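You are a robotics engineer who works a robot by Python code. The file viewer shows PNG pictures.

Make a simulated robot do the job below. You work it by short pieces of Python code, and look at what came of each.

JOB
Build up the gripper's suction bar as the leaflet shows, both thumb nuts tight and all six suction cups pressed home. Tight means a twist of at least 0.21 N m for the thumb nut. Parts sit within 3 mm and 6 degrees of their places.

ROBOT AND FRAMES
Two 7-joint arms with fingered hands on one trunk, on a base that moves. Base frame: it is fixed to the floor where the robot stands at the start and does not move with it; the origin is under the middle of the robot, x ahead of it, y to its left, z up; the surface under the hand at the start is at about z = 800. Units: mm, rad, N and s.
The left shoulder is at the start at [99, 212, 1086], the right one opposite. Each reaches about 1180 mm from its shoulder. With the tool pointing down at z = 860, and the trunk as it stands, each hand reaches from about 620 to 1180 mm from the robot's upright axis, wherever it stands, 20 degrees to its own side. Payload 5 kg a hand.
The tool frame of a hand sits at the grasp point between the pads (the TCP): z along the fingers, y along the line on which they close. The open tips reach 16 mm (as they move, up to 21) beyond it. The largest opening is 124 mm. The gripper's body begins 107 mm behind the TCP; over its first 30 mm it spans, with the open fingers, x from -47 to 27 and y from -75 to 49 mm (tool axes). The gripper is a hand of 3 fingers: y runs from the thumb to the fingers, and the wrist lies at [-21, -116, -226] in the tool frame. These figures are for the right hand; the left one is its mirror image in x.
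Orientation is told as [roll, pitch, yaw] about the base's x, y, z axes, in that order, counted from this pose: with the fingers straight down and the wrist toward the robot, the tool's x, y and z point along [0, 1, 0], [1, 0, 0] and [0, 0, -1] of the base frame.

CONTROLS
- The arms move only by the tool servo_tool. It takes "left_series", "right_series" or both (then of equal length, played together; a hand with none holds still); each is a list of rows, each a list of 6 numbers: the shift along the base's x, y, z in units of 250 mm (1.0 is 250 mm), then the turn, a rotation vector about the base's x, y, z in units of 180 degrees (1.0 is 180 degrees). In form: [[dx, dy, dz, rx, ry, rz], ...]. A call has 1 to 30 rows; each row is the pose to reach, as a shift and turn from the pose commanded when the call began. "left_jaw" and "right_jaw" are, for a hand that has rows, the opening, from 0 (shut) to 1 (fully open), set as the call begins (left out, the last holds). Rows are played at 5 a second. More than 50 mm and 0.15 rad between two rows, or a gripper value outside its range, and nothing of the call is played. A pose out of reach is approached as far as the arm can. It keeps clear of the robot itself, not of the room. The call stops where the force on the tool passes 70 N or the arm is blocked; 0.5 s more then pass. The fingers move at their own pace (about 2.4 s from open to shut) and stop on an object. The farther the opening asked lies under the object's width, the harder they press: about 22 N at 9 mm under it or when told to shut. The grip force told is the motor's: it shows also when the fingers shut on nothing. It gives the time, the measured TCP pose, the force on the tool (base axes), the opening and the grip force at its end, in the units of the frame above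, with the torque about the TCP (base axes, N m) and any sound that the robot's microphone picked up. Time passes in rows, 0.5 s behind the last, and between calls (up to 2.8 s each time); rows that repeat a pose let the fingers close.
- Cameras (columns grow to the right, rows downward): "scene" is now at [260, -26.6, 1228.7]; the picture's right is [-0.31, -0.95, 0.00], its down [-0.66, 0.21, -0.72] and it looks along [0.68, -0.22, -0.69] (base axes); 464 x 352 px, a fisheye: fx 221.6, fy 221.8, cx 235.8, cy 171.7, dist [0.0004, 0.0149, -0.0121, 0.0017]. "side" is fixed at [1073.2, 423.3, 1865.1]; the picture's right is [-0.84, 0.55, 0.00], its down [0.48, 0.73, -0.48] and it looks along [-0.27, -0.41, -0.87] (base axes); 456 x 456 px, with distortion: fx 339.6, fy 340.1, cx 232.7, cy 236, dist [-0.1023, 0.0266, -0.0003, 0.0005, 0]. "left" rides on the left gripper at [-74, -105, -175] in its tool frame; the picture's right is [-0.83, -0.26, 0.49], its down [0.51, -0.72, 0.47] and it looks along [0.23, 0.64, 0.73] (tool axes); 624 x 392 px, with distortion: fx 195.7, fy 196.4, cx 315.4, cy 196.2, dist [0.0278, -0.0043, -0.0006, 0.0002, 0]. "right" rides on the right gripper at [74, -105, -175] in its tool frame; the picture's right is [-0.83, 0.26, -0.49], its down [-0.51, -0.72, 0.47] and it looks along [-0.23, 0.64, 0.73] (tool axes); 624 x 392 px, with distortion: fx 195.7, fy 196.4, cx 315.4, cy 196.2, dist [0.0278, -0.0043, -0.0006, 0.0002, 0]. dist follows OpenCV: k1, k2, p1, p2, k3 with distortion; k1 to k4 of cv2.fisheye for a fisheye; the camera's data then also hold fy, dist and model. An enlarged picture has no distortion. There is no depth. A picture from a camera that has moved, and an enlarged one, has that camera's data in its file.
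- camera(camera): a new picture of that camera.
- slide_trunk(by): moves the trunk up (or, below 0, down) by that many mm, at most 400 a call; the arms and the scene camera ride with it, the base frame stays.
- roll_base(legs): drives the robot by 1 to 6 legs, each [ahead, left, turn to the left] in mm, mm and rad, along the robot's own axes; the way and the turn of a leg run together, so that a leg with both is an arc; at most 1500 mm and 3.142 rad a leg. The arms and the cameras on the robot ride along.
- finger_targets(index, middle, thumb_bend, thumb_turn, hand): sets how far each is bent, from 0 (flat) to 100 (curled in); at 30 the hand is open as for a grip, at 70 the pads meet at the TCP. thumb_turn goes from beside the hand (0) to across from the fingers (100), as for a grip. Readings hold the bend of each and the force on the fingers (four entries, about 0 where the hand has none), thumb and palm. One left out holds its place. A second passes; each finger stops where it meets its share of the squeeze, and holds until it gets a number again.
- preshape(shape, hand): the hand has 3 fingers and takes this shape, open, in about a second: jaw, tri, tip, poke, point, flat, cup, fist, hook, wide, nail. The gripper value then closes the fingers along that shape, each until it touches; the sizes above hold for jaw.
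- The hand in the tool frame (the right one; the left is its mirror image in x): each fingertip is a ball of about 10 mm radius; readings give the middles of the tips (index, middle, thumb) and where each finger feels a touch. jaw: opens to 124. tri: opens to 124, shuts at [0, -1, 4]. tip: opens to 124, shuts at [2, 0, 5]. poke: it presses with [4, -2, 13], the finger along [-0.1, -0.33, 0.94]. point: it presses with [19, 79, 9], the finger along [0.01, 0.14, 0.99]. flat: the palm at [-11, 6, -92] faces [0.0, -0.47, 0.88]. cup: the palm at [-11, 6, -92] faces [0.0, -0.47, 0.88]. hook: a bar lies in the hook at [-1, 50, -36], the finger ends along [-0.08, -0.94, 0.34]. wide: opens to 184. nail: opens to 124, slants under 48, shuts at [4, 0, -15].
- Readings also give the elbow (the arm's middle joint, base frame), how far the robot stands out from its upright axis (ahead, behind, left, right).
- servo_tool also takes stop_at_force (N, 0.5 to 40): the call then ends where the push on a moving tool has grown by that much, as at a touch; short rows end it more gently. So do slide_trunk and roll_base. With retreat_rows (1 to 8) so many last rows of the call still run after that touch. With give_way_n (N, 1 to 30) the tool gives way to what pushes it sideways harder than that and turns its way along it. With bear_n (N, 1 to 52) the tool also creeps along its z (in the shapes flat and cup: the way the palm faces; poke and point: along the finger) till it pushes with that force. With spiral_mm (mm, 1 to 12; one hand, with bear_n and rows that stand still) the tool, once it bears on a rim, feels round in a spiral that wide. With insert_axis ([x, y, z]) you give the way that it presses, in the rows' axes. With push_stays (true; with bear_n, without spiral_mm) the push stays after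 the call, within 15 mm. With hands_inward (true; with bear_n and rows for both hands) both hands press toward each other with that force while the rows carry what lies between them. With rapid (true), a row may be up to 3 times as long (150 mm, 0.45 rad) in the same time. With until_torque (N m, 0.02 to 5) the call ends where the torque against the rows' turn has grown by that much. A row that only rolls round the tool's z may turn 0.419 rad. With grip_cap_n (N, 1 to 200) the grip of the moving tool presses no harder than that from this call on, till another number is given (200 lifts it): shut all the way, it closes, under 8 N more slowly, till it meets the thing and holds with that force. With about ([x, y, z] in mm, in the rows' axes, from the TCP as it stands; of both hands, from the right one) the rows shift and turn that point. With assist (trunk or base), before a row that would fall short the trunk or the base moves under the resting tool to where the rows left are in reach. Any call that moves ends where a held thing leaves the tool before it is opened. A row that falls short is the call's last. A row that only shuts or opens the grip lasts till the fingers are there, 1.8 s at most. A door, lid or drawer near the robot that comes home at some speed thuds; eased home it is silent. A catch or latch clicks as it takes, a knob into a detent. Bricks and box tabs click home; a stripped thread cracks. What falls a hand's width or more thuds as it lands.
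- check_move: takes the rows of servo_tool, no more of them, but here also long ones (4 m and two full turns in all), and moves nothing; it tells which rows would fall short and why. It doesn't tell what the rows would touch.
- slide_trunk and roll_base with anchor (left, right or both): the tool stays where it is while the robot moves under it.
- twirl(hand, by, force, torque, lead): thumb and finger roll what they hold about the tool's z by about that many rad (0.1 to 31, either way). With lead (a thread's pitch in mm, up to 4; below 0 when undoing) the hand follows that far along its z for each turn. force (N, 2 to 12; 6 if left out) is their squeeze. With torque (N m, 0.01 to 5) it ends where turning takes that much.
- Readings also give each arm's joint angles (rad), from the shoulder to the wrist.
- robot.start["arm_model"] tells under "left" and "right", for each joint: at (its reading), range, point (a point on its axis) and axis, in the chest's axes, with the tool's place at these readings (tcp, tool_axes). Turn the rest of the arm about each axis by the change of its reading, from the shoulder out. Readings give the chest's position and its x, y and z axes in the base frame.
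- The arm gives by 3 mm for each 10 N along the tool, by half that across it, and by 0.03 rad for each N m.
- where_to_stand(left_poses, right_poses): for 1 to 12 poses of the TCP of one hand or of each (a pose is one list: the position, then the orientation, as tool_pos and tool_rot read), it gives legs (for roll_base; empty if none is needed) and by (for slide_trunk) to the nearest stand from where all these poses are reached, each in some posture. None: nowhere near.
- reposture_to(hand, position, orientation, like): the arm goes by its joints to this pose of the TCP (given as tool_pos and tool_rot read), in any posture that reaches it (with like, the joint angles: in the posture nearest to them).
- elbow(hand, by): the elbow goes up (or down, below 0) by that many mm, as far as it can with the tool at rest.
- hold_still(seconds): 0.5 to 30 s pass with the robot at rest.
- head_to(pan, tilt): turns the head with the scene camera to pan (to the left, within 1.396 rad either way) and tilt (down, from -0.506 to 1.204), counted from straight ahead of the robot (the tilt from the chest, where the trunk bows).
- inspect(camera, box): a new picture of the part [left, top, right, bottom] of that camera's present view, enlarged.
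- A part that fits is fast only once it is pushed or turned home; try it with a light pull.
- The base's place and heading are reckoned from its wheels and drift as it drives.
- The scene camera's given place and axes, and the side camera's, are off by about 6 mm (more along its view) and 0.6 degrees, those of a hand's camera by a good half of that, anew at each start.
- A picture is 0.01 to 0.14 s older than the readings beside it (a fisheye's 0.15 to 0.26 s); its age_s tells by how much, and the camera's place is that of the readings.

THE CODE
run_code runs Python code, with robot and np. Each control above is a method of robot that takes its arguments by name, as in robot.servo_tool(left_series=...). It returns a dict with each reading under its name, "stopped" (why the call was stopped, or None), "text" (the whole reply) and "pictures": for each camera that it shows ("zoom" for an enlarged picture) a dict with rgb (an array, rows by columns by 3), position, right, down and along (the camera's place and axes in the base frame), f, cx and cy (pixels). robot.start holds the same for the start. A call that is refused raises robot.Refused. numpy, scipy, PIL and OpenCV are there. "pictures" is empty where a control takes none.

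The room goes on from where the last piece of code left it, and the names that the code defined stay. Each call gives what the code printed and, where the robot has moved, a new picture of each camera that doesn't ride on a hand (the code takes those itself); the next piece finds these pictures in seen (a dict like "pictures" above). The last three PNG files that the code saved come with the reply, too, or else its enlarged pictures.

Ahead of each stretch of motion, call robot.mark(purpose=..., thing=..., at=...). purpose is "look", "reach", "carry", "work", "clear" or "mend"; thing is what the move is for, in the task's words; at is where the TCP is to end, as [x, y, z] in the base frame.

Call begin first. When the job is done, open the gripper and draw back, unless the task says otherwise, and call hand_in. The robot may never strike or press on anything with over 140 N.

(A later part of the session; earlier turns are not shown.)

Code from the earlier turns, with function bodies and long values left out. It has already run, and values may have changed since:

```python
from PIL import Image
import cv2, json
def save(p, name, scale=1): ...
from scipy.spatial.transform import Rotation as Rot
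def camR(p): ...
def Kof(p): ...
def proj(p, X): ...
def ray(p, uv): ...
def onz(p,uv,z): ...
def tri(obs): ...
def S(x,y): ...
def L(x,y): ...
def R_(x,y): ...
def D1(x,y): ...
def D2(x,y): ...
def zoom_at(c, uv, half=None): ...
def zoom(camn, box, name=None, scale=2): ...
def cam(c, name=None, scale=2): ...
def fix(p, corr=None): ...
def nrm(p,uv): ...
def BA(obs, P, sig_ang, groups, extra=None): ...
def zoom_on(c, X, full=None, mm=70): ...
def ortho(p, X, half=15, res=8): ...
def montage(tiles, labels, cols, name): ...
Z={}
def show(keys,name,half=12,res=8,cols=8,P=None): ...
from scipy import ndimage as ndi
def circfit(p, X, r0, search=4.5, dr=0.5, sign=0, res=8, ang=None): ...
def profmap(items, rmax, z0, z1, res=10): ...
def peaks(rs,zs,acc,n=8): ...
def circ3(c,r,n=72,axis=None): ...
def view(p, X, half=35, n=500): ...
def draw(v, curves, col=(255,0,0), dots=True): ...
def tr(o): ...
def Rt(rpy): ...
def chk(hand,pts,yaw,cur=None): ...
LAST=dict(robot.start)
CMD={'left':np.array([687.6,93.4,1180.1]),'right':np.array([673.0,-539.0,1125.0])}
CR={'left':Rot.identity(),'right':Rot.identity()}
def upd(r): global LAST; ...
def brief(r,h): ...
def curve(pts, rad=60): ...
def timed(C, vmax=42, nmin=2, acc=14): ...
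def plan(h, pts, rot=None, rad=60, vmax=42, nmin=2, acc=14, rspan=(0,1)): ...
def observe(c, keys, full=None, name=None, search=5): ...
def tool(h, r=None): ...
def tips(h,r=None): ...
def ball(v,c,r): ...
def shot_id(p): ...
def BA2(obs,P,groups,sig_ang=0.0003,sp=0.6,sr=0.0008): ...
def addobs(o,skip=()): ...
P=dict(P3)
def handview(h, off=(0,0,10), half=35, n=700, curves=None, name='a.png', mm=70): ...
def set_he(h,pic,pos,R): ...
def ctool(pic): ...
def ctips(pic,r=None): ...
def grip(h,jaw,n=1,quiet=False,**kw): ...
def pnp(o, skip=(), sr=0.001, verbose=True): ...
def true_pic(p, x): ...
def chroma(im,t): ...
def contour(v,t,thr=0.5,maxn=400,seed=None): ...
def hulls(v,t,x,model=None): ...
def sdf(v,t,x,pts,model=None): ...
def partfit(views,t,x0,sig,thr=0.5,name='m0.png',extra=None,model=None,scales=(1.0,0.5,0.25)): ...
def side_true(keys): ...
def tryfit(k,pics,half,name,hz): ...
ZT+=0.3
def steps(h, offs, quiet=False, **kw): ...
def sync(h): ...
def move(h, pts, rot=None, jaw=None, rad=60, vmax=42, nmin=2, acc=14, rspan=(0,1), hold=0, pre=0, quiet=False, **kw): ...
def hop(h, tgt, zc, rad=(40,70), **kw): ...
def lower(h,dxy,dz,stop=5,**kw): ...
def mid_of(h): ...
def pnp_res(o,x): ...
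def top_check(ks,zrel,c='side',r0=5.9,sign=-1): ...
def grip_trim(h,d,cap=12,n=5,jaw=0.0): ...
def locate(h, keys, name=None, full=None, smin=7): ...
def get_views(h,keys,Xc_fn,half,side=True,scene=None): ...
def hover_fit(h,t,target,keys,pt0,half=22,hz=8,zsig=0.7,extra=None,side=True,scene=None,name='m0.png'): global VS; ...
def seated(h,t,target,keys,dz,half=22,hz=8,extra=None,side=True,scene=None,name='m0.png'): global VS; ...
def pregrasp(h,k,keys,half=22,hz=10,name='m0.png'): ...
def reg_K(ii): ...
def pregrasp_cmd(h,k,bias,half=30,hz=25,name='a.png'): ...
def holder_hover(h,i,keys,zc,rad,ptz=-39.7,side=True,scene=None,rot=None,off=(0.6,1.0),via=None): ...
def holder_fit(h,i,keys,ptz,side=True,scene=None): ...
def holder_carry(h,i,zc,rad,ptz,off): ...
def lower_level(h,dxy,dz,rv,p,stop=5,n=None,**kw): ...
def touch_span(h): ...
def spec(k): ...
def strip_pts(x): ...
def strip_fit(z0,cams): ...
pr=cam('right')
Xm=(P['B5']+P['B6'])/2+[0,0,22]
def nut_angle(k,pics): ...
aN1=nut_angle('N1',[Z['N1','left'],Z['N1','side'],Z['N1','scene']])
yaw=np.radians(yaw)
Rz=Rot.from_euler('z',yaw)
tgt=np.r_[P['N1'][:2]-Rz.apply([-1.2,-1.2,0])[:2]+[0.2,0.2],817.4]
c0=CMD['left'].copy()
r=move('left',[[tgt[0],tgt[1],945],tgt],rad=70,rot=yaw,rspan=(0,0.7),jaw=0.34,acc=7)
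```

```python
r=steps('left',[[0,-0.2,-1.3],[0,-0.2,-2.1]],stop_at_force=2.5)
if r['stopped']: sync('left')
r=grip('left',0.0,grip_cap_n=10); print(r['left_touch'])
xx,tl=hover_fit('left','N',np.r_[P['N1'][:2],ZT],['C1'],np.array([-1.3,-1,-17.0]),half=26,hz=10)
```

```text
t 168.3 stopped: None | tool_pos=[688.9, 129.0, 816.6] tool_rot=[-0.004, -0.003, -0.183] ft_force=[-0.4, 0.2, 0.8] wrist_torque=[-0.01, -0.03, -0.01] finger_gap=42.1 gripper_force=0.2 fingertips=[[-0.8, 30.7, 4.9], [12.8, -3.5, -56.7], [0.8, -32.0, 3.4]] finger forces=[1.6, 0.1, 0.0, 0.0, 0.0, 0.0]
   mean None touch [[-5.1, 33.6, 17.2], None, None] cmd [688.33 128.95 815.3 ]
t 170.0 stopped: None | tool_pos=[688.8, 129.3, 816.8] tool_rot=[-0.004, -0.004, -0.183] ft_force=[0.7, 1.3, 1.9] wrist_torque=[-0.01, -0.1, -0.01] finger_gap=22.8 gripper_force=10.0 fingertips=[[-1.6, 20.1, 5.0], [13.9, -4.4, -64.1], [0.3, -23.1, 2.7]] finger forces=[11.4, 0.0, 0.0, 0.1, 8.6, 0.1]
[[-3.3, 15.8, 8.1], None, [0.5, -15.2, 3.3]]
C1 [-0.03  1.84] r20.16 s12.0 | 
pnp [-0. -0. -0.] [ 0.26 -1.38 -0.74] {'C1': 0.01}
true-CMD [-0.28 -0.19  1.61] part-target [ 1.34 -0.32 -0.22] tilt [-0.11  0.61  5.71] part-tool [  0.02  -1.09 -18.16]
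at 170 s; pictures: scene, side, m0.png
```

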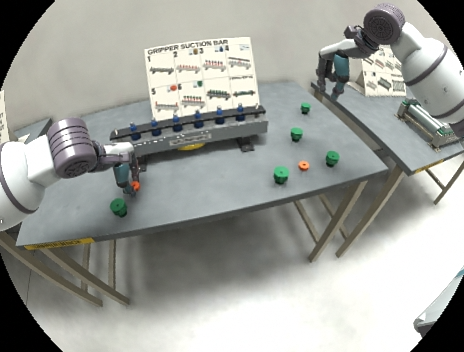

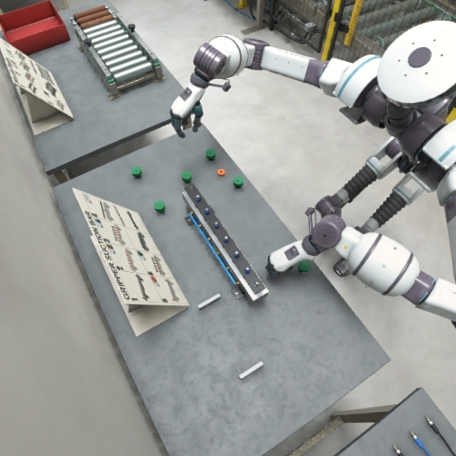

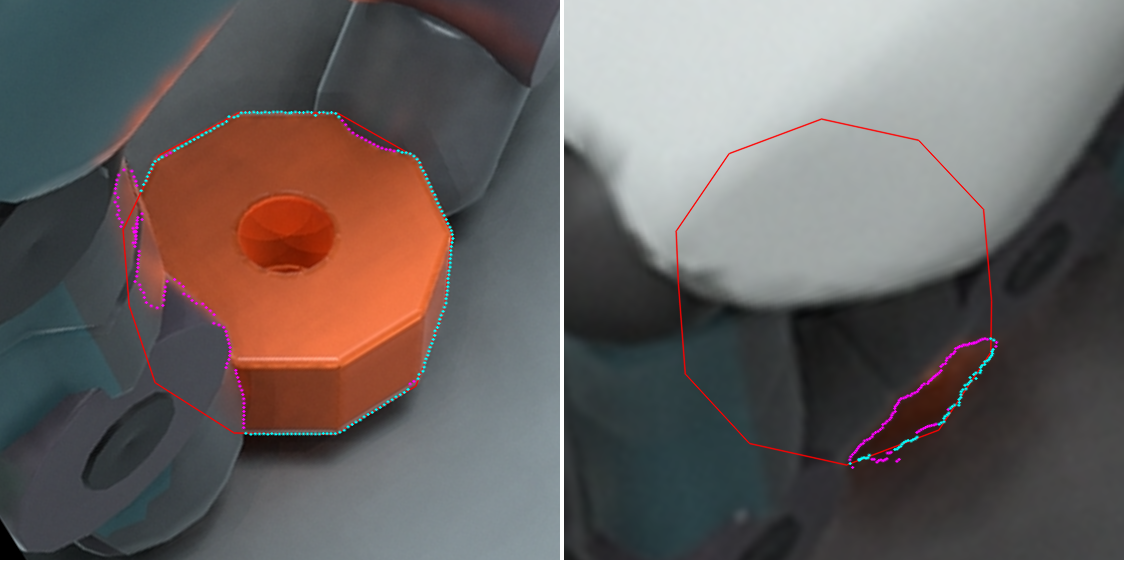

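```python
T1=P['T1']
tgt=np.r_[T1[:2]-np.array([0.2,-1.0])-[0.4,0.1],T1[2]+6+18.2]
robot.mark(purpose='carry',thing='thumb nut',at=list(tgt-[0,0,9]))
r=hop('left',tgt,972,rad=(80,18),rot=0.0,rspan=(0.1,0.8),acc=9,vmax=38,hold=1); print(r['left_touch'])
def nut_fit(h,T,keys,pt0,a0,zsig=0.8,side=True):
    global VS
    VS,tl=get_views(h,keys,lambda tl:tl+pt0+[0,0,6],28,side,None)
    x0=np.r_[tl+pt0,0,0,a0]
    xx,_=partfit(VS,'N',x0,[3,3,zsig,.08,.08,5],extra=[circ3(T,2.9),circ3(T-[0,0,8],4)],thr=0.45)
    print('true-CMD',tl-CMD[h],'part-target',xx[:3]-T,'tilt,angle',np.degrees(xx[3:]),'part-tool',xx[:3]-tl)
    return xx,tl
xx,tl=nut_fit('left',T1,['K1','K2','K3','K4','C1'],np.array([0.2,-1,-18.2]),np.radians(16.2))
```

```text
rows 13 dt 2.8 t 172.8 stopped: None | tool_pos=[807.3, 156.7, 953.3] tool_rot=[-0.001, 0.001, -0.002] ft_force=[0.8, -1.3, 0.1] wrist_torque=[0.02, 0.0, 0.02] finger_gap=22.7 gripper_force=10.0 fingertips=[[-1.6, 20.1, 5.0], [13.1, -4.5, -70.8], [0.3, -23.1, 2.7]] finger forces=[8.3, 0.1, 0.1, 0.1, 8.3, 0.1]
[[-1.9, 13.0, 4.5], None, [0.0, -14.0, 3.5]]
K1 [-0.06 -0.09] r3.68 s16.7 | K2 [-0.06  0.31] r3.68 s17.6 | K3 [-0.12  0.72] r3.71 s14.9 | K4 [-0.19  0.81] r3.83 s12.3 | 
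pnp [-0.   -0.    0.02] [-0.44 -0.13  0.96] {'K1': 0.07, 'K2': 0.05, 'K3': 0.11, 'K4': 0.1}
true-CMD [ 0.21  0.32 -0.56] part-target [-1.33 -0.39  6.53] tilt,angle [-1.29  3.15 17.6 ] part-tool [ -0.94  -1.61 -17.1 ]
at 173 s; pictures: scene, side, m0.png
```

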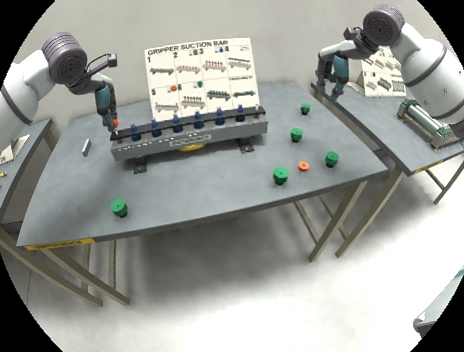

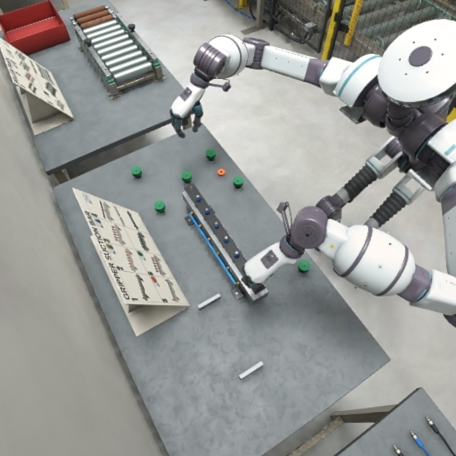

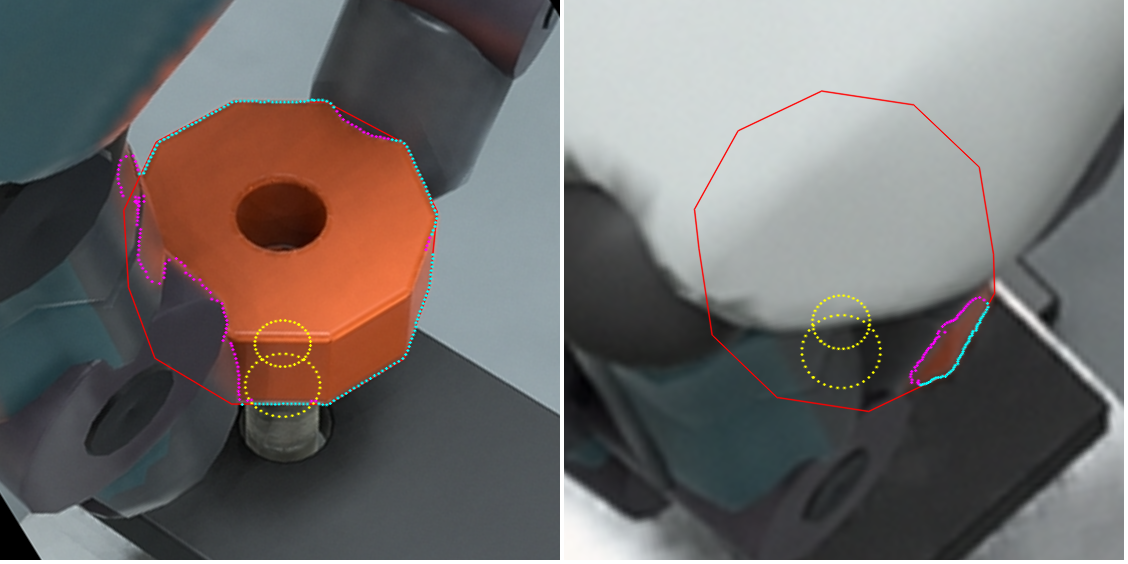

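```python
p=xx[:3]-tl; rv=np.array([-xx[3]*0.7,-xx[4]*0.85,0]); d=np.r_[T1[:2]-xx[:2],0]; R=Rot.from_rotvec(rv)
rows=[]
for i,dz in enumerate([1,3,5,6.5,7.7,8.9,10.1,11.3,12.5]):
    w=min(1,(i+1)/2); Rw=Rot.from_rotvec(rv*w); sh=d*w+[0,0,-dz]-(Rw.apply(p)-p); rows.append(list(sh/250)+list(rv*w/np.pi))
r=upd(robot.servo_tool(left_series=rows,stop_at_force=3)); brief(r,'left')
CMD['left']=CMD['left']+sh; CR['left']=R*CR['left']
if r['stopped']: sync('left')
xx,tl=nut_fit('left',T1,['K1','K2','K3','K4','C1'],R.apply(p),np.radians(17.6))
```

```text
t 174.9 stopped: None | tool_pos=[809.1, 158.5, 942.0] tool_rot=[0.017, -0.045, -0.002] ft_force=[0.1, -0.4, -0.3] wrist_torque=[-0.01, -0.05, -0.02] finger_gap=22.8 gripper_force=9.5 fingertips=[[-2.8, 21.4, 4.6], [13.1, -4.5, -70.8], [-0.8, -21.6, 3.2]] finger forces=[8.9, 0.0, 0.0, 0.1, 9.0, 0.0]
K1 [0.72 0.59] r3.74 s15.0 | K2 [0.75 0.66] r3.74 s16.4 | K3 [0.69 0.81] r3.80 s14.4 | K4 [0.62 0.56] r3.86 s11.4 | 
pnp [0.   0.   0.01] [-0.72 -0.68  0.03] {'K1': 0.05, 'K2': 0.04, 'K3': 0.14, 'K4': 0.11}
true-CMD [ 0.47  0.35 -0.  ] part-target [ 0.16 -0.28 -5.15] tilt,angle [-0.04  1.75 18.49] part-tool [ -0.24  -1.65 -16.89]
at 175 s; pictures: scene, side, m0.png
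```

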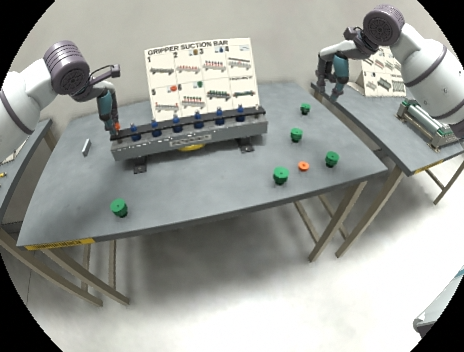

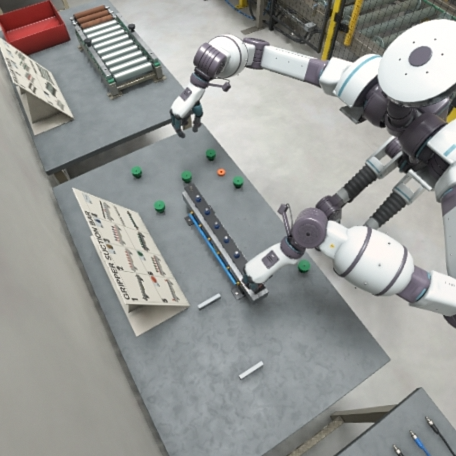

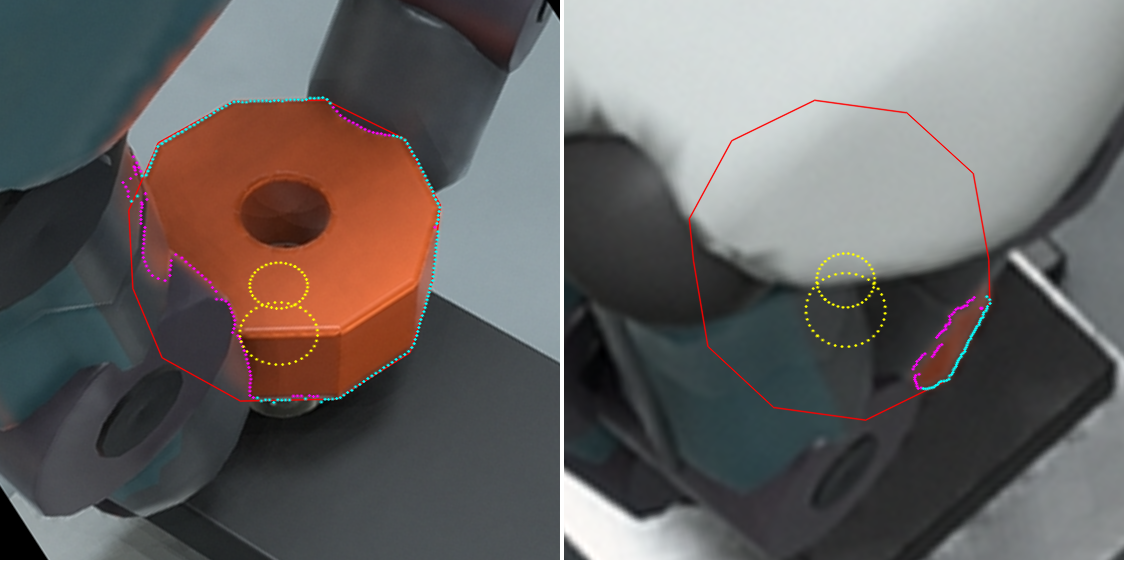

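```python
r=steps('left',[[0,0,-1.2*(i+1)] for i in range(9)],stop_at_force=2.5)
if r['stopped']: sync('left')
xx,tl=nut_fit('left',T1,['K1','K2','K3','K4','C1'],xx[:3]-tl,xx[5])
```

```text
t 176.6 stopped: stopped in row 6 (left hand): the force on the tool changed by as much as was asked; the commanded pose now lies on the row's line, as far along as the tool got | tool_pos=[808.5, 158.6, 936.8] tool_rot=[0.018, -0.044, -0.004] ft_force=[-0.3, -0.4, 0.8] wrist_torque=[-0.02, 0.04, 0.02] finger_gap=22.8 gripper_force=9.1 fingertips=[[-2.8, 21.4, 4.6], [13.1, -4.5, -70.8], [-0.8, -21.6, 3.2]] finger forces=[9.0, 0.1, 0.1, 0.0, 8.8, 0.1]
   mean None touch [[-1.9, 14.4, 5.1], None, [-0.8, -14.4, 2.7]] cmd [809.   157.81 930.77]
sync left [808.99 157.72 936.72] spread [2.4  1.72 1.32]
K1 [0.34 0.66] r3.74 s15.0 | K2 [0.34 1.03] r3.71 s16.1 | K3 [0.31 1.38] r3.77 s13.5 | K4 [0.25 1.44] r3.86 s11.4 | 
pnp [-0.    0.    0.02] [-0.82 -0.87  0.73] {'K1': 0.07, 'K2': 0.05, 'K3': 0.1, 'K4': 0.1}
true-CMD [ 0.01  0.96 -0.45] part-target [ -0.31  -0.05 -10.42] tilt,angle [-1.41  2.21 18.28] part-tool [ -0.23  -1.94 -16.87]
at 177 s; pictures: scene, side, m0.png
```

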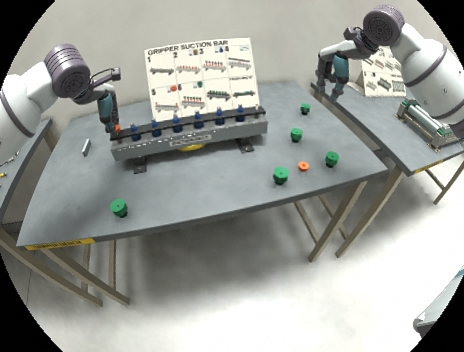

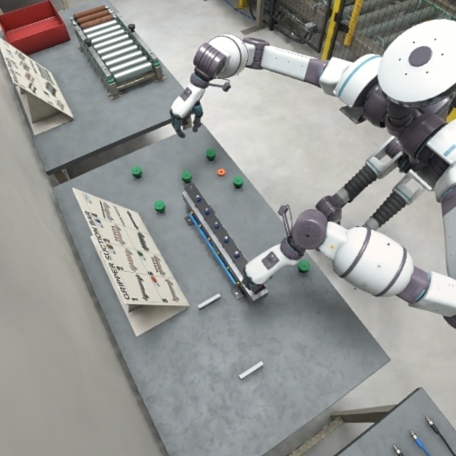

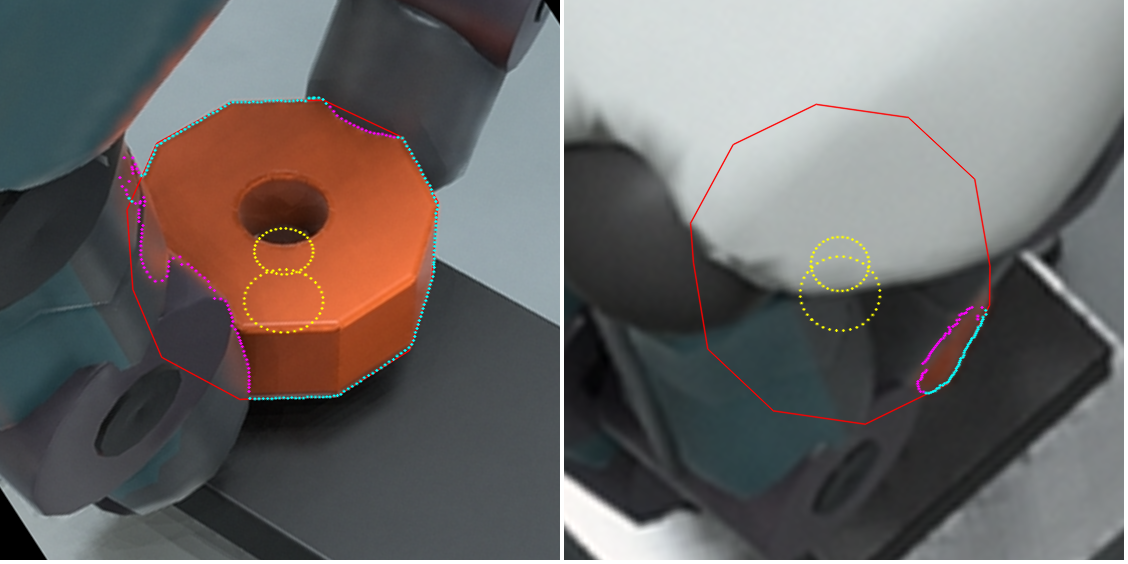

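```python
robot.mark(purpose='work',thing='thumb nut',at=list(CMD['left']-[0,0,6]))
r=upd(robot.twirl(hand='left',by=6.0,force=6,torque=0.12,lead=1.25)); print(r['text'])
sync('left')
xx,tl=nut_fit('left',T1,['K1','K2','K3','K4','C1'],xx[:3]-tl,xx[5],zsig=2)
```

```text
time_s: 199.0
left_tool_pos: [808.9, 157.0, 936.5]
left_tool_rot: [0.018, -0.044, -0.004]
left_ft_force: [0.9, -0.2, -0.6]
left_wrist_torque: [-0.02, -0.02, 0.0]
left_finger_gap: 30.9
left_gripper_force: 0.0
left_shape: tip
left_bend: [59.0, 96.0, 59.0, 100.0]
left_finger forces: [0.0, 0.1, 0.0, 0.0, 0.0, 0.1]
left_fingertips: [[-2.4, 24.5, 5.7], [12.5, -2.7, -61.8], [-1.3, -27.0, 3.4]]
left_joint angles: [2.196, 0.838, -1.424, 1.915, 1.002, -1.389, 1.087]
left_elbow: [445.6, 543.4, 1091.8]
right_tool_pos: [699.1, -430.3, 999.7]
right_tool_rot: [-0.001, -0.002, 0.001]
right_ft_force: [0.7, -1.2, -0.5]
right_wrist_torque: [0.01, 0.01, 0.0]
right_finger_gap: 31.5
right_gripper_force: 0.1
right_shape: tip
right_bend: [59.0, 93.0, 60.0, 100.0]
right_finger forces: [0.0, 0.0, 0.1, 0.0, 0.0, 0.0]
right_fingertips: [[2.3, 25.2, 5.3], [-12.8, -4.0, -57.3], [-0.7, -25.0, 2.6]]
right_joint angles: [1.616, 1.267, -0.572, 2.0, 1.222, -1.503, 0.578]
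right_elbow: [250.4, -661.5, 1028.5]
trunk travel left (down, up): [-279.0, 285.0]
robot x, y, heading: [-1.0, 0.9, 0.003]
stands out: [864.0, 297.0, 626.0, 753.0]
chest position: [81.2, 0.7, 1100.5]
chest axes: [[0.8093, 0.0, -0.5873], [0.0, 1.0, 0.0], [0.5873, 0.0, 0.8093]]
head pan, tilt: [-0.312, 0.768]
fingers rolled: 5.969
strokes: 11
sync left [808.89 158.01 935.71] spread [1.34 0.9  1.42]
K1 [1.   1.06] r3.77 s15.2 | K2 [1.06 0.88] r3.77 s16.1 | K3 [1.   0.66] r3.80 s13.8 | K4 [1.   0.09] r3.89 s11.1 | 
pnp [0.01 0.   0.  ] [-0.48 -1.03 -0.78] {'K1': 0.06, 'K2': 0.06, 'K3': 0.11, 'K4': 0.11}
true-CMD [-0.04 -0.02  0.09] part-target [ -0.25  -0.06 -12.23] tilt,angle [-1.29  2.04  7.92] part-tool [ -0.03  -1.26 -18.22]
at 199 s; pictures: scene, side, m0.png
```

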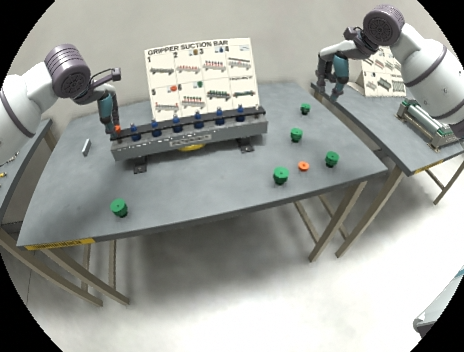

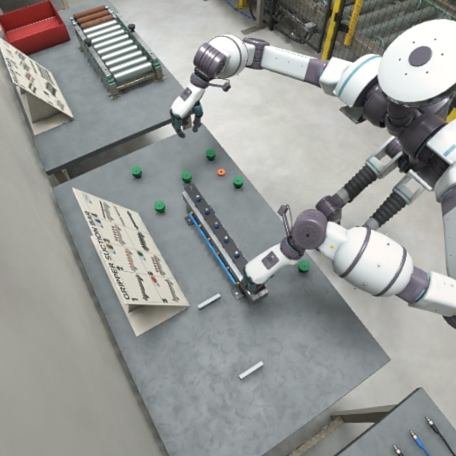

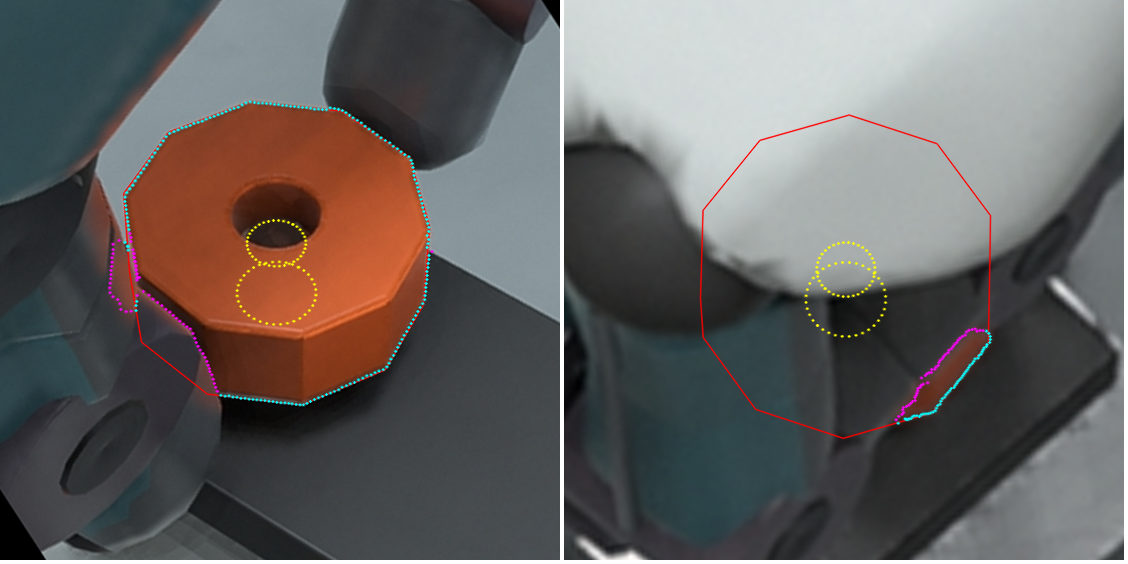

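```python
pr=cam('right'); _,xr=locate('right',['C2','C3','C4','C6','N2'],full=pr)
T2=P['T2']; z=true_pic(zoom_on('right',T2-[0,0,8],pr,mm=30),xr)
zz=np.arange(0,18,0.05); q=fix(z); dv=q['position']-T2; dv[2]=0; dv/=np.linalg.norm(dv)
T=[view(z,T2-[0,0,8],14,500)['rgb']]
zl=[v for (k,c),v in Z.items() if k=='T2' and c=='scene'][0]
for p_ in (z,zl):
    q=fix(p_); dv=q['position']-T2; dv[2]=0; dv/=np.linalg.norm(dv)
    uv=proj(q,T2+4*dv-np.outer(zz,[0,0,1])).astype(np.float32)
    s=cv2.remap(p_['rgb'].astype(np.float32).mean(-1),uv[:,:1],uv[:,1:],1)[:,0]; s=(s-ndi.gaussian_filter1d(s,25))[50:300]
    fr=np.linspace(0.3,1.3,201); A=[abs(np.sum(s*np.hanning(len(s))*np.exp(2j*np.pi*f*zz[50:300]))) for f in fr]; print('pitch',1/fr[np.argmax(A)])
T.append(view(zl,T2-[0,0,8],14,500)['rgb']); montage(T,['',''],2,'a.png')
xs,XS=strip_fit(913.3,{'side':(None,[2,3,4,5,6]),'right':(['C2','C3','C4','C6','N2'],[4,5,6,7])}) if False else (None,None)
it=[]
for i in (4,5,6):
    X=np.r_[strip_pts(np.array([0,-0.2,0,0,0.]))[i][:2],913.3]
    o=[]
    for c,xc in (('side',np.zeros(6)),('right',xr)):
        zc=true_pic(zoom_on(c,X,cam(c),mm=40),xc); f=circfit(zc,X,9.3,search=3,dr=0.15); o.append((fix(zc),f['uv']))
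    print(i,tri(o))
```

```text
C2 [ 0.5  -1.03] r19.95 s13.5 | C3 [ 0.88 -0.91] r19.95 s10.5 | C4 [ 0.56 -0.62] r19.92 s12.3 | C6 [ 0.16 -0.44] r19.92 s11.2 | N2 [ 0.66 -0.94] r4.37 s15.0 | 
pnp [ 0.02 -0.03 -0.1 ] [-0.85  0.85  0.33] {'C2': 0.03, 'C3': 0.08, 'C4': 0.02, 'C6': 0.04, 'N2': 0.02}
pitch 1.2658227848101264
pitch 2.173913043478261
4 (array([801.82, -82.09, 914.03]), [0.0, 0.0])
5 (array([ 800.03, -144.07,  913.72]), [0.1, 0.1])
6 (array([ 797.97, -206.32,  913.8 ]), [0.0, 0.0])
at 199 s; pictures: a.png
```

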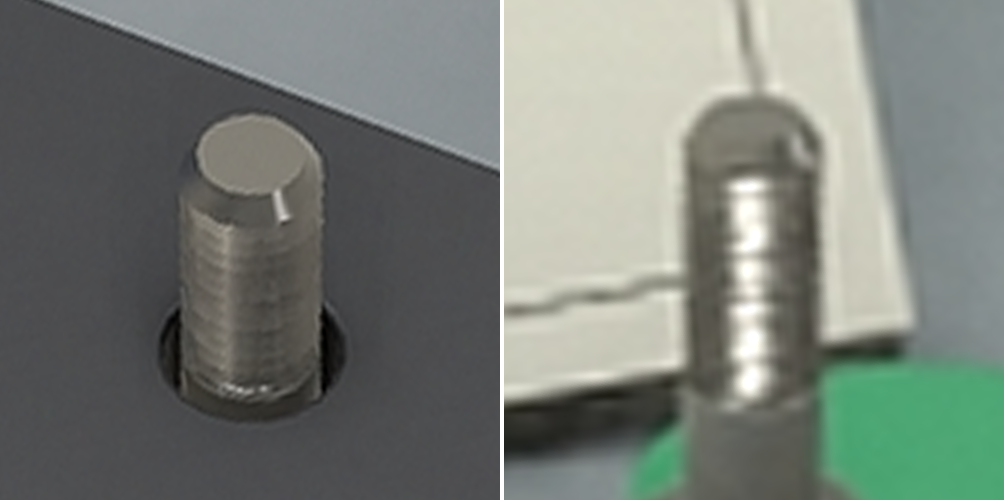

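```python
tgt=np.array([T1[0]+1.0,T1[1]+1.3,933.9])
r=move('left',[tgt],rot=0.0,nmin=2)
r=upd(robot.twirl(hand='left',by=16.0,force=6,torque=0.28,lead=1.5))
def tw(r,h): 
    brief(r,h); print({k:v for k,v in r.items() if k not in robot.start and not k.startswith(('left','right'))})
tw(r,'left'); sync('left')
xx,tl=nut_fit('left',T1,['K1','K2','K3','K4','C1'],np.array([-1,-1.3,-16.5]),xx[5],zsig=2)
```

```text
rows 2 dt 0.8 t 199.8 stopped: None | tool_pos=[810.3, 159.5, 933.5] tool_rot=[0.001, -0.001, -0.002] ft_force=[0.3, -0.2, 0.3] wrist_torque=[0.0, 0.02, 0.01] finger_gap=34.8 gripper_force=0.0 fingertips=[[-1.3, 25.9, 4.4], [13.1, -5.1, -55.8], [-0.1, -27.3, 2.7]] finger forces=[0.0, 0.0, 0.1, 0.1, 0.1, 0.0]
t 251.9 stopped: None | tool_pos=[810.3, 158.0, 929.7] tool_rot=[0.001, -0.003, -0.001] ft_force=[0.0, 1.1, 0.4] wrist_torque=[0.02, 0.02, -0.03] finger_gap=35.5 gripper_force=0.0 fingertips=[[-3.3, 27.5, 4.8], [13.1, -4.6, -61.7], [1.2, -29.3, 3.1]] finger forces=[0.0, 0.1, 0.1, 0.0, 0.0, 0.0]
{'fingers rolled': 15.987, 'strokes': 25}
sync left [810.13 157.67 929.73] spread [1.77 1.17 1.47]
K1 [ 0.12 -0.03] r3.71 s14.8 | K2 [ 0.56 -0.28] r3.74 s16.5 | K3 [ 0.25 -0.47] r3.80 s14.1 | K4 [ 0.72 -1.41] r4.16 s11.9 | 
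pnp [ 0.01  0.   -0.01] [ 0.08  0.11 -0.6 ] {'K1': 0.14, 'K2': 0.22, 'K3': 0.05}
true-CMD [0.47 0.37 0.76] part-target [  0.15   0.04 -16.56] tilt,angle [-1.09  2.37 15.25] part-tool [ -1.38  -1.21 -17.24]
at 252 s; pictures: scene, side, m0.png
```

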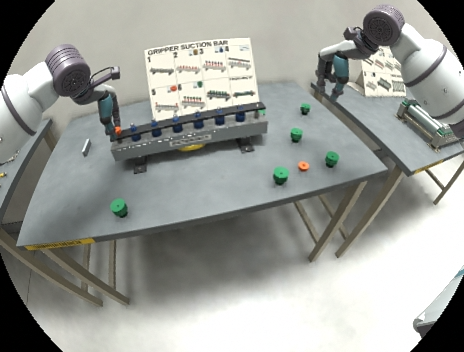

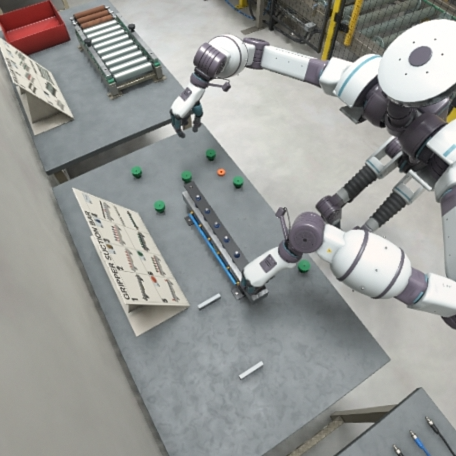

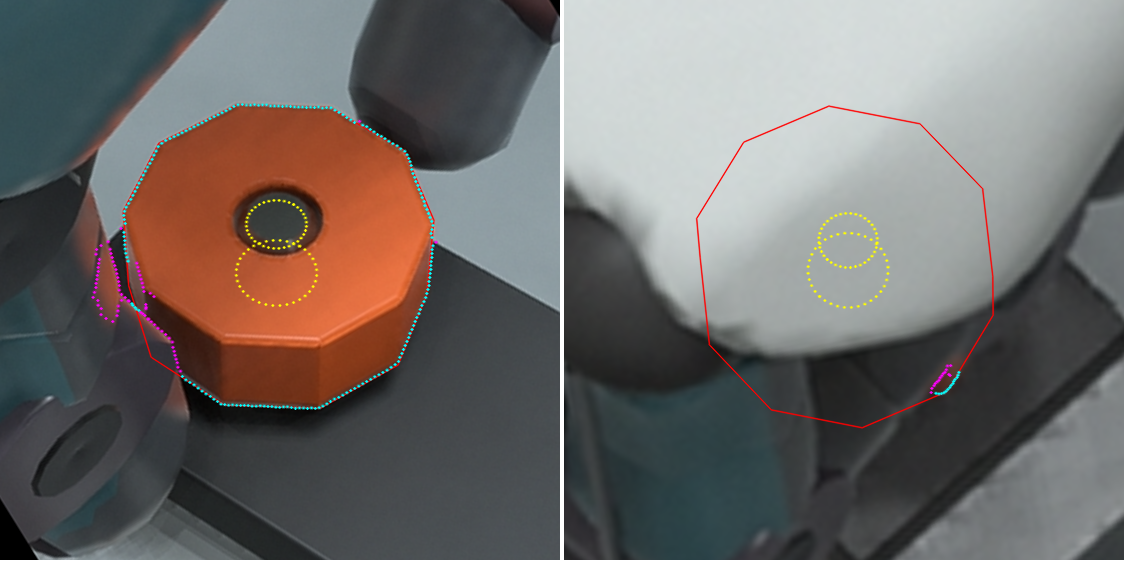

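```python
pr=cam('right'); _,xr=locate('right',['C2','C3','C4','C6','N2'],full=pr)
Xm=(P['B5']+P['B6'])/2+[0,0,22]
Image.fromarray(view(zoom_on('right',Xm+[0,-25,0],pr,mm=190),Xm+[0,-25,0],90,900)['rgb']).save('a.png')
zs=zoom('scene',[105,95,275,165],'b.png',3)
```

```text
C2 [ 0.56 -1.03] r19.95 s13.3 | C3 [ 0.94 -0.94] r19.95 s10.4 | C4 [ 0.66 -0.66] r19.92 s12.2 | C6 [ 0.22 -0.47] r19.89 s11.5 | N2 [ 0.72 -0.97] r4.37 s14.8 | 
pnp [ 0.02 -0.03 -0.1 ] [-0.95  0.86  0.28] {'C2': 0.04, 'C3': 0.07, 'C4': 0.01, 'C6': 0.05, 'N2': 0.02}
at 252 s; pictures: a.png, b.png
```

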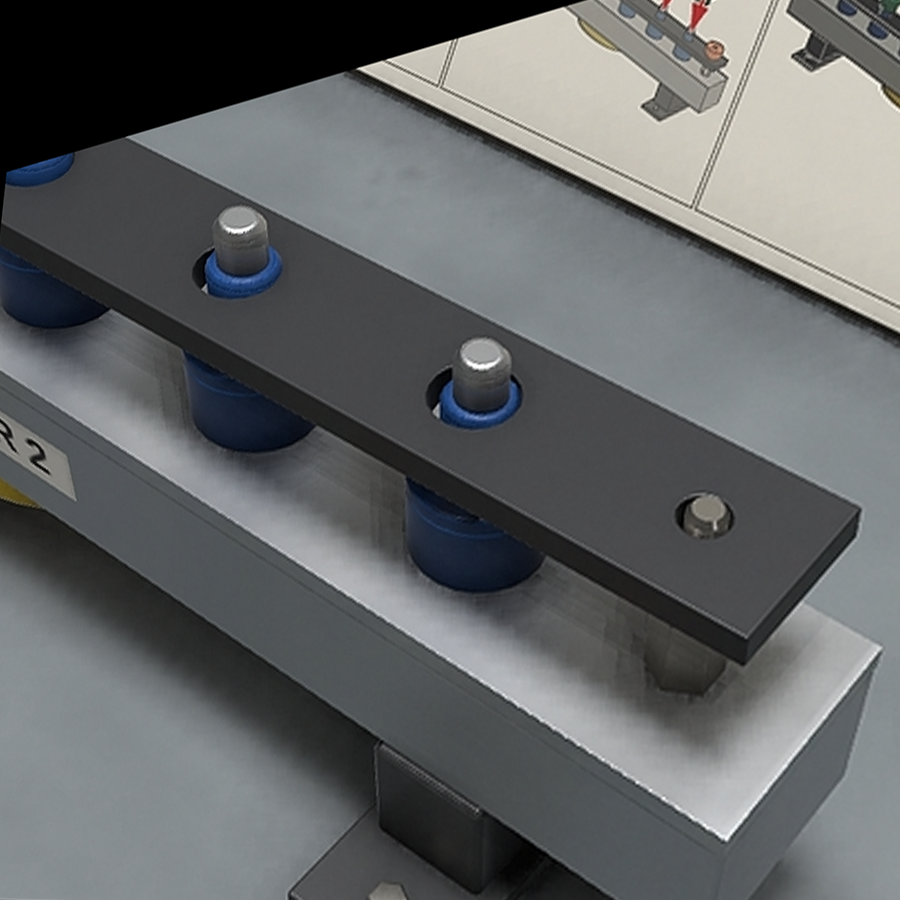

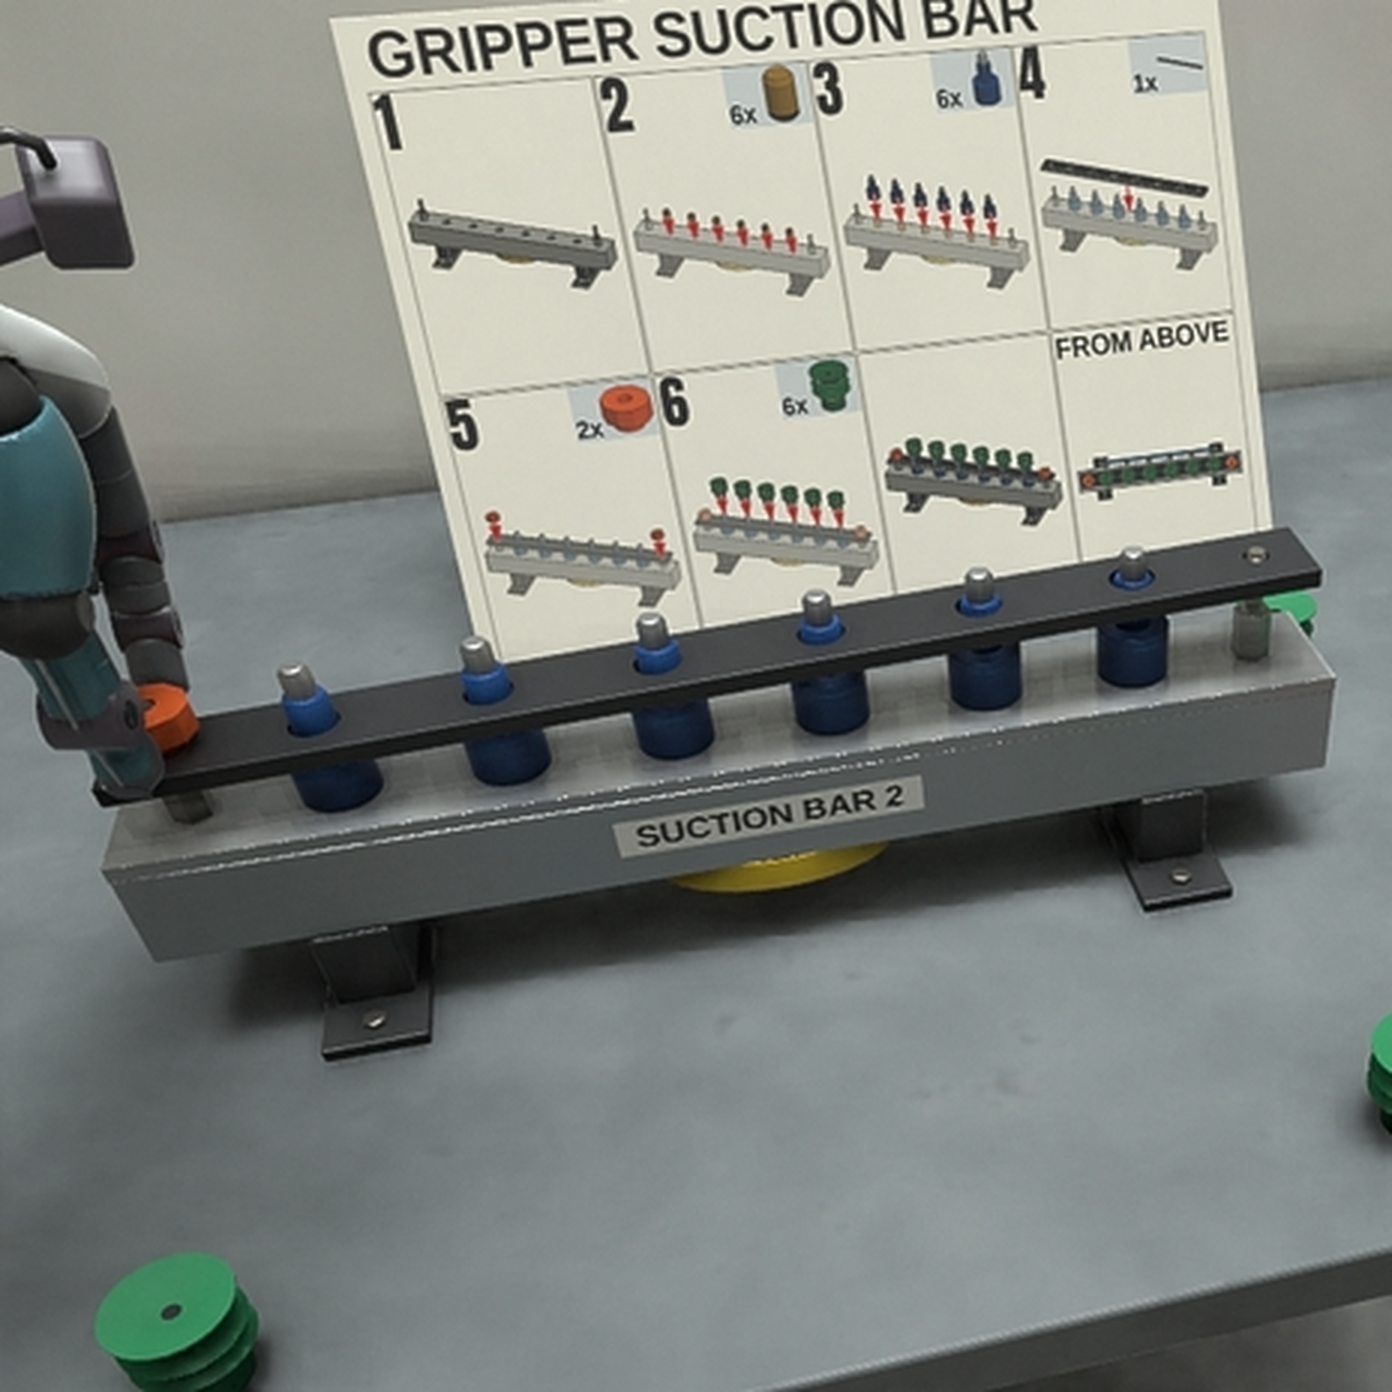

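```python
robot.mark(purpose='mend',thing='thumb nut',at=list(CMD['left']+[0,0,1]))
r=upd(robot.twirl(hand='left',by=-4.0,force=6,lead=-1.7)); tw(r,'left'); sync('left')
def strip_h(ii=(4,5,6),z0=913.7,cams=('side','right')):
    xc={'side':np.zeros(6)}; full={c:cam(c) for c in cams}
    if 'right' in cams: _,xc['right']=locate('right',RK,full=full['right'])
    for i in ii:
        X=np.r_[strip_pts(np.array([0,-0.2,0,0,0.]))[i][:2],z0]; o=[]
        for c in cams:
            zc=true_pic(zoom_on(c,X,full[c],mm=40),xc[c]); f=circfit(zc,X,9.3 if 0<i<7 else 5.3,search=4,dr=0.15); o.append((fix(zc),f['uv']))
        Y,e=tri(o); print(i,Y-X*[1,1,0],e)
RK=['C2','C3','C4','C6','N2']
strip_h((4,5,6))
pr=cam('right'); Image.fromarray(view(zoom_on('right',Xm+[0,-25,0],pr,mm=190),Xm+[0,-25,0],90,900)['rgb']).save('a.png')
xx,tl=nut_fit('left',T1,['K1','K2','K3','K4','C1'],np.array([-1,-1.3,-16.5]),xx[5],zsig=2)
```

```text
t 276.7 stopped: None | tool_pos=[809.9, 156.1, 932.9] tool_rot=[-0.009, -0.005, 0.836] ft_force=[-0.1, 0.7, -0.2] wrist_torque=[-0.02, -0.03, -0.01] finger_gap=32.8 gripper_force=0.0 fingertips=[[-0.6, 26.1, 4.9], [12.7, -5.2, -56.8], [0.4, -27.2, 2.8]] finger forces=[0.0, 0.0, 0.0, 0.0, 0.0, 0.1]
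{'fingers rolled': -3.997, 'strokes': 3}
sync left [807.43 153.06 932.74] spread [18.   40.33  1.1 ]
C2 [ 0.5  -1.03] r19.95 s12.7 | C3 [ 0.91 -0.91] r19.95 s10.7 | C4 [ 0.59 -0.62] r19.92 s12.0 | C6 [ 0.12 -0.47] r19.89 s11.7 | N2 [ 0.69 -0.97] r4.37 s14.5 | 
pnp [ 0.02 -0.03 -0.1 ] [-0.92  0.85  0.34] {'C2': 0.06, 'C3': 0.08, 'C4': 0.03, 'C6': 0.04, 'N2': 0.04}
4 [  1.02   0.37 916.4 ] [0.0, 0.0]
5 [  0.88   0.34 917.23] [0.1, 0.1]
6 [  0.77   0.15 918.05] [0.1, 0.1]
K1 [-1.44  1.38] r3.59 s17.9 | K2 [-1.47  1.62] r3.50 s21.3 | K3 [-1.59  1.75] r3.50 s21.1 | 
pnp [-0.   -0.    0.02] [ 1.46 -1.63  0.49] {'K1': 0.05, 'K2': 0.05, 'K3': 0.08}
true-CMD [3.39 3.8  0.12] part-target [ -0.11  -2.22 -13.55] tilt,angle [-5.21 -0.14 23.61] part-tool [ -1.86  -2.29 -16.59]
at 277 s; pictures: scene, side, a.png, m0.png
```

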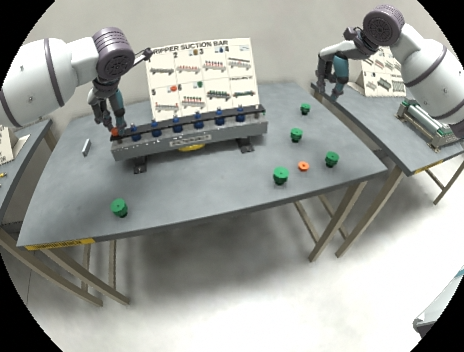

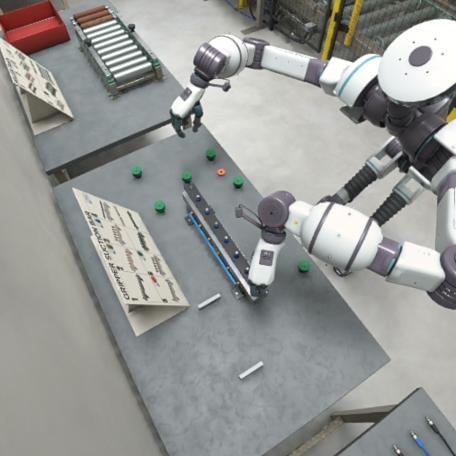

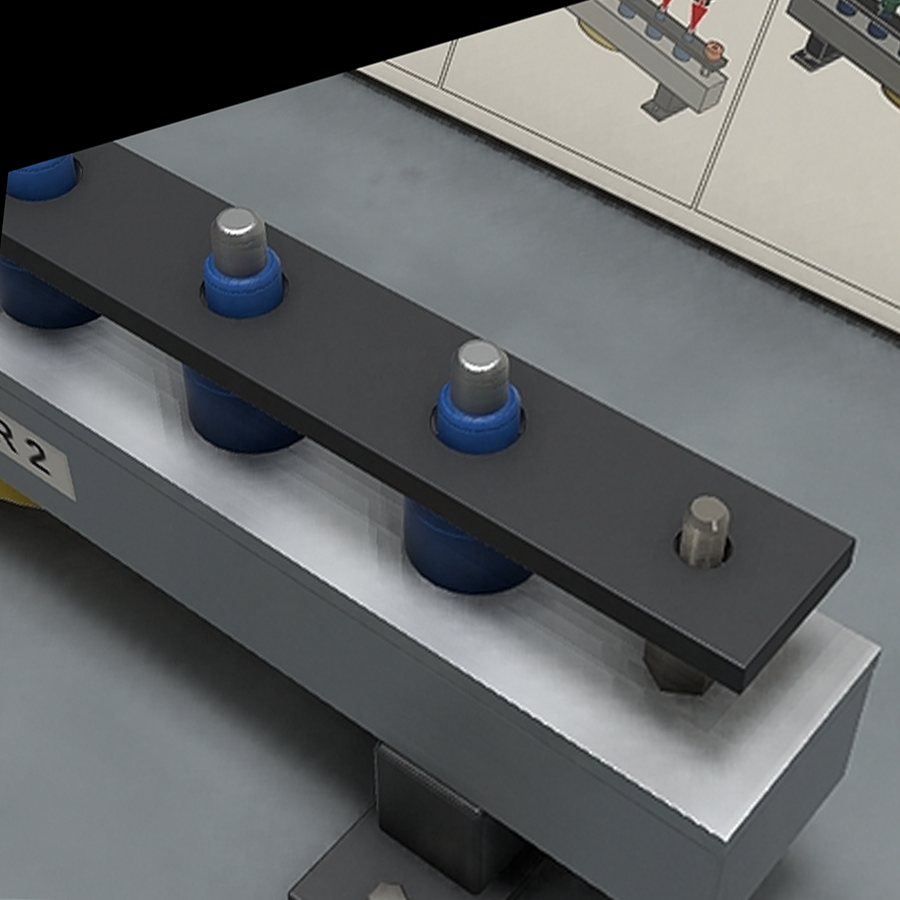

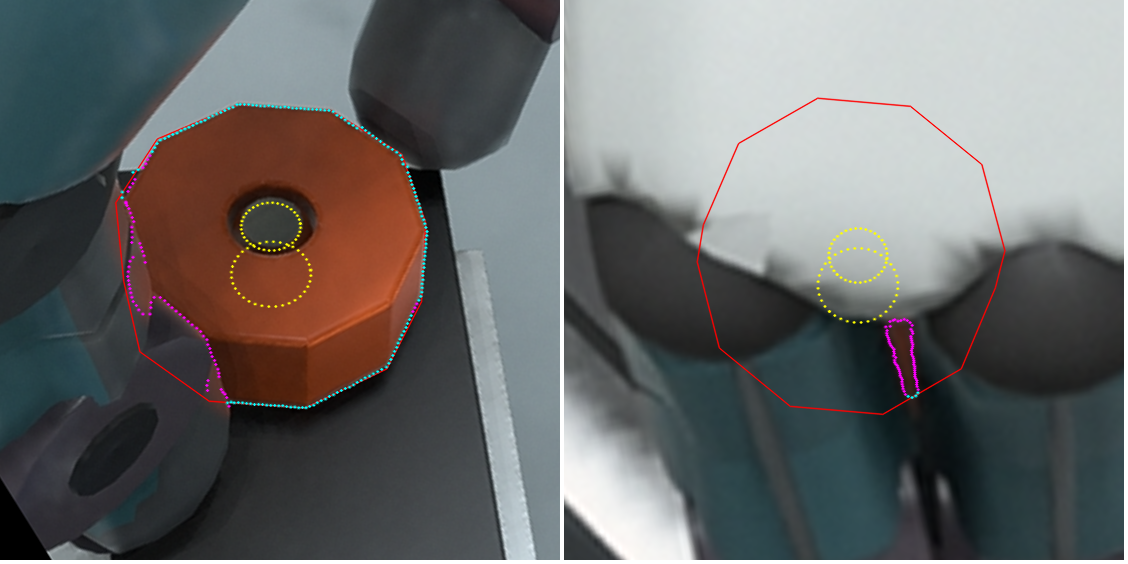

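```python
def sync_rot(h):
    CR[h]=Rot.from_euler('xyz',LAST[h+'_tool_rot']); return sync(h)
sync_rot('left')
robot.mark(purpose='mend',thing='thumb nut',at=list(CMD['left']))
r=steps('left',[[-0.3,0.5,-1.3]],quiet=True)
r=upd(robot.twirl(hand='left',by=-2.2,force=6)); tw(r,'left'); sync_rot('left')
strip_h((4,5,6))
```

```text
sync left [810.   155.95 932.79] spread [1.03 1.16 1.07]
t 288.4 stopped: None | tool_pos=[809.6, 156.2, 931.3] tool_rot=[-0.009, -0.005, 0.836] ft_force=[0.2, 0.5, -0.1] wrist_torque=[-0.01, -0.01, -0.02] finger_gap=28.9 gripper_force=0.1 fingertips=[[-7.8, 23.9, 4.8], [13.2, -3.9, -61.1], [4.3, -25.6, 3.5]] finger forces=[0.1, 0.0, 0.1, 0.0, 0.0, 0.1]
{'fingers rolled': -2.164, 'strokes': 4}
sync left [809.16 156.29 931.22] spread [2.49 1.06 1.04]
C2 [ 0.53 -1.03] r19.95 s13.7 | C3 [ 0.91 -0.91] r19.95 s10.4 | C4 [ 0.59 -0.62] r19.92 s12.6 | C6 [ 0.12 -0.44] r19.89 s11.6 | N2 [ 0.69 -0.94] r4.40 s15.0 | 
pnp [ 0.02 -0.03 -0.1 ] [-0.93  0.84  0.35] {'C2': 0.04, 'C3': 0.08, 'C4': 0.01, 'C6': 0.05, 'N2': 0.02}
4 [  0.99   0.06 913.89] [0.0, 0.0]
5 [  0.88   0.19 913.81] [0.0, 0.0]
6 [  0.92  -0.03 913.54] [0.1, 0.1]
at 288 s; pictures: scene, side, 985_zoom.png, 986_zoom.png, 987_zoom.png
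```

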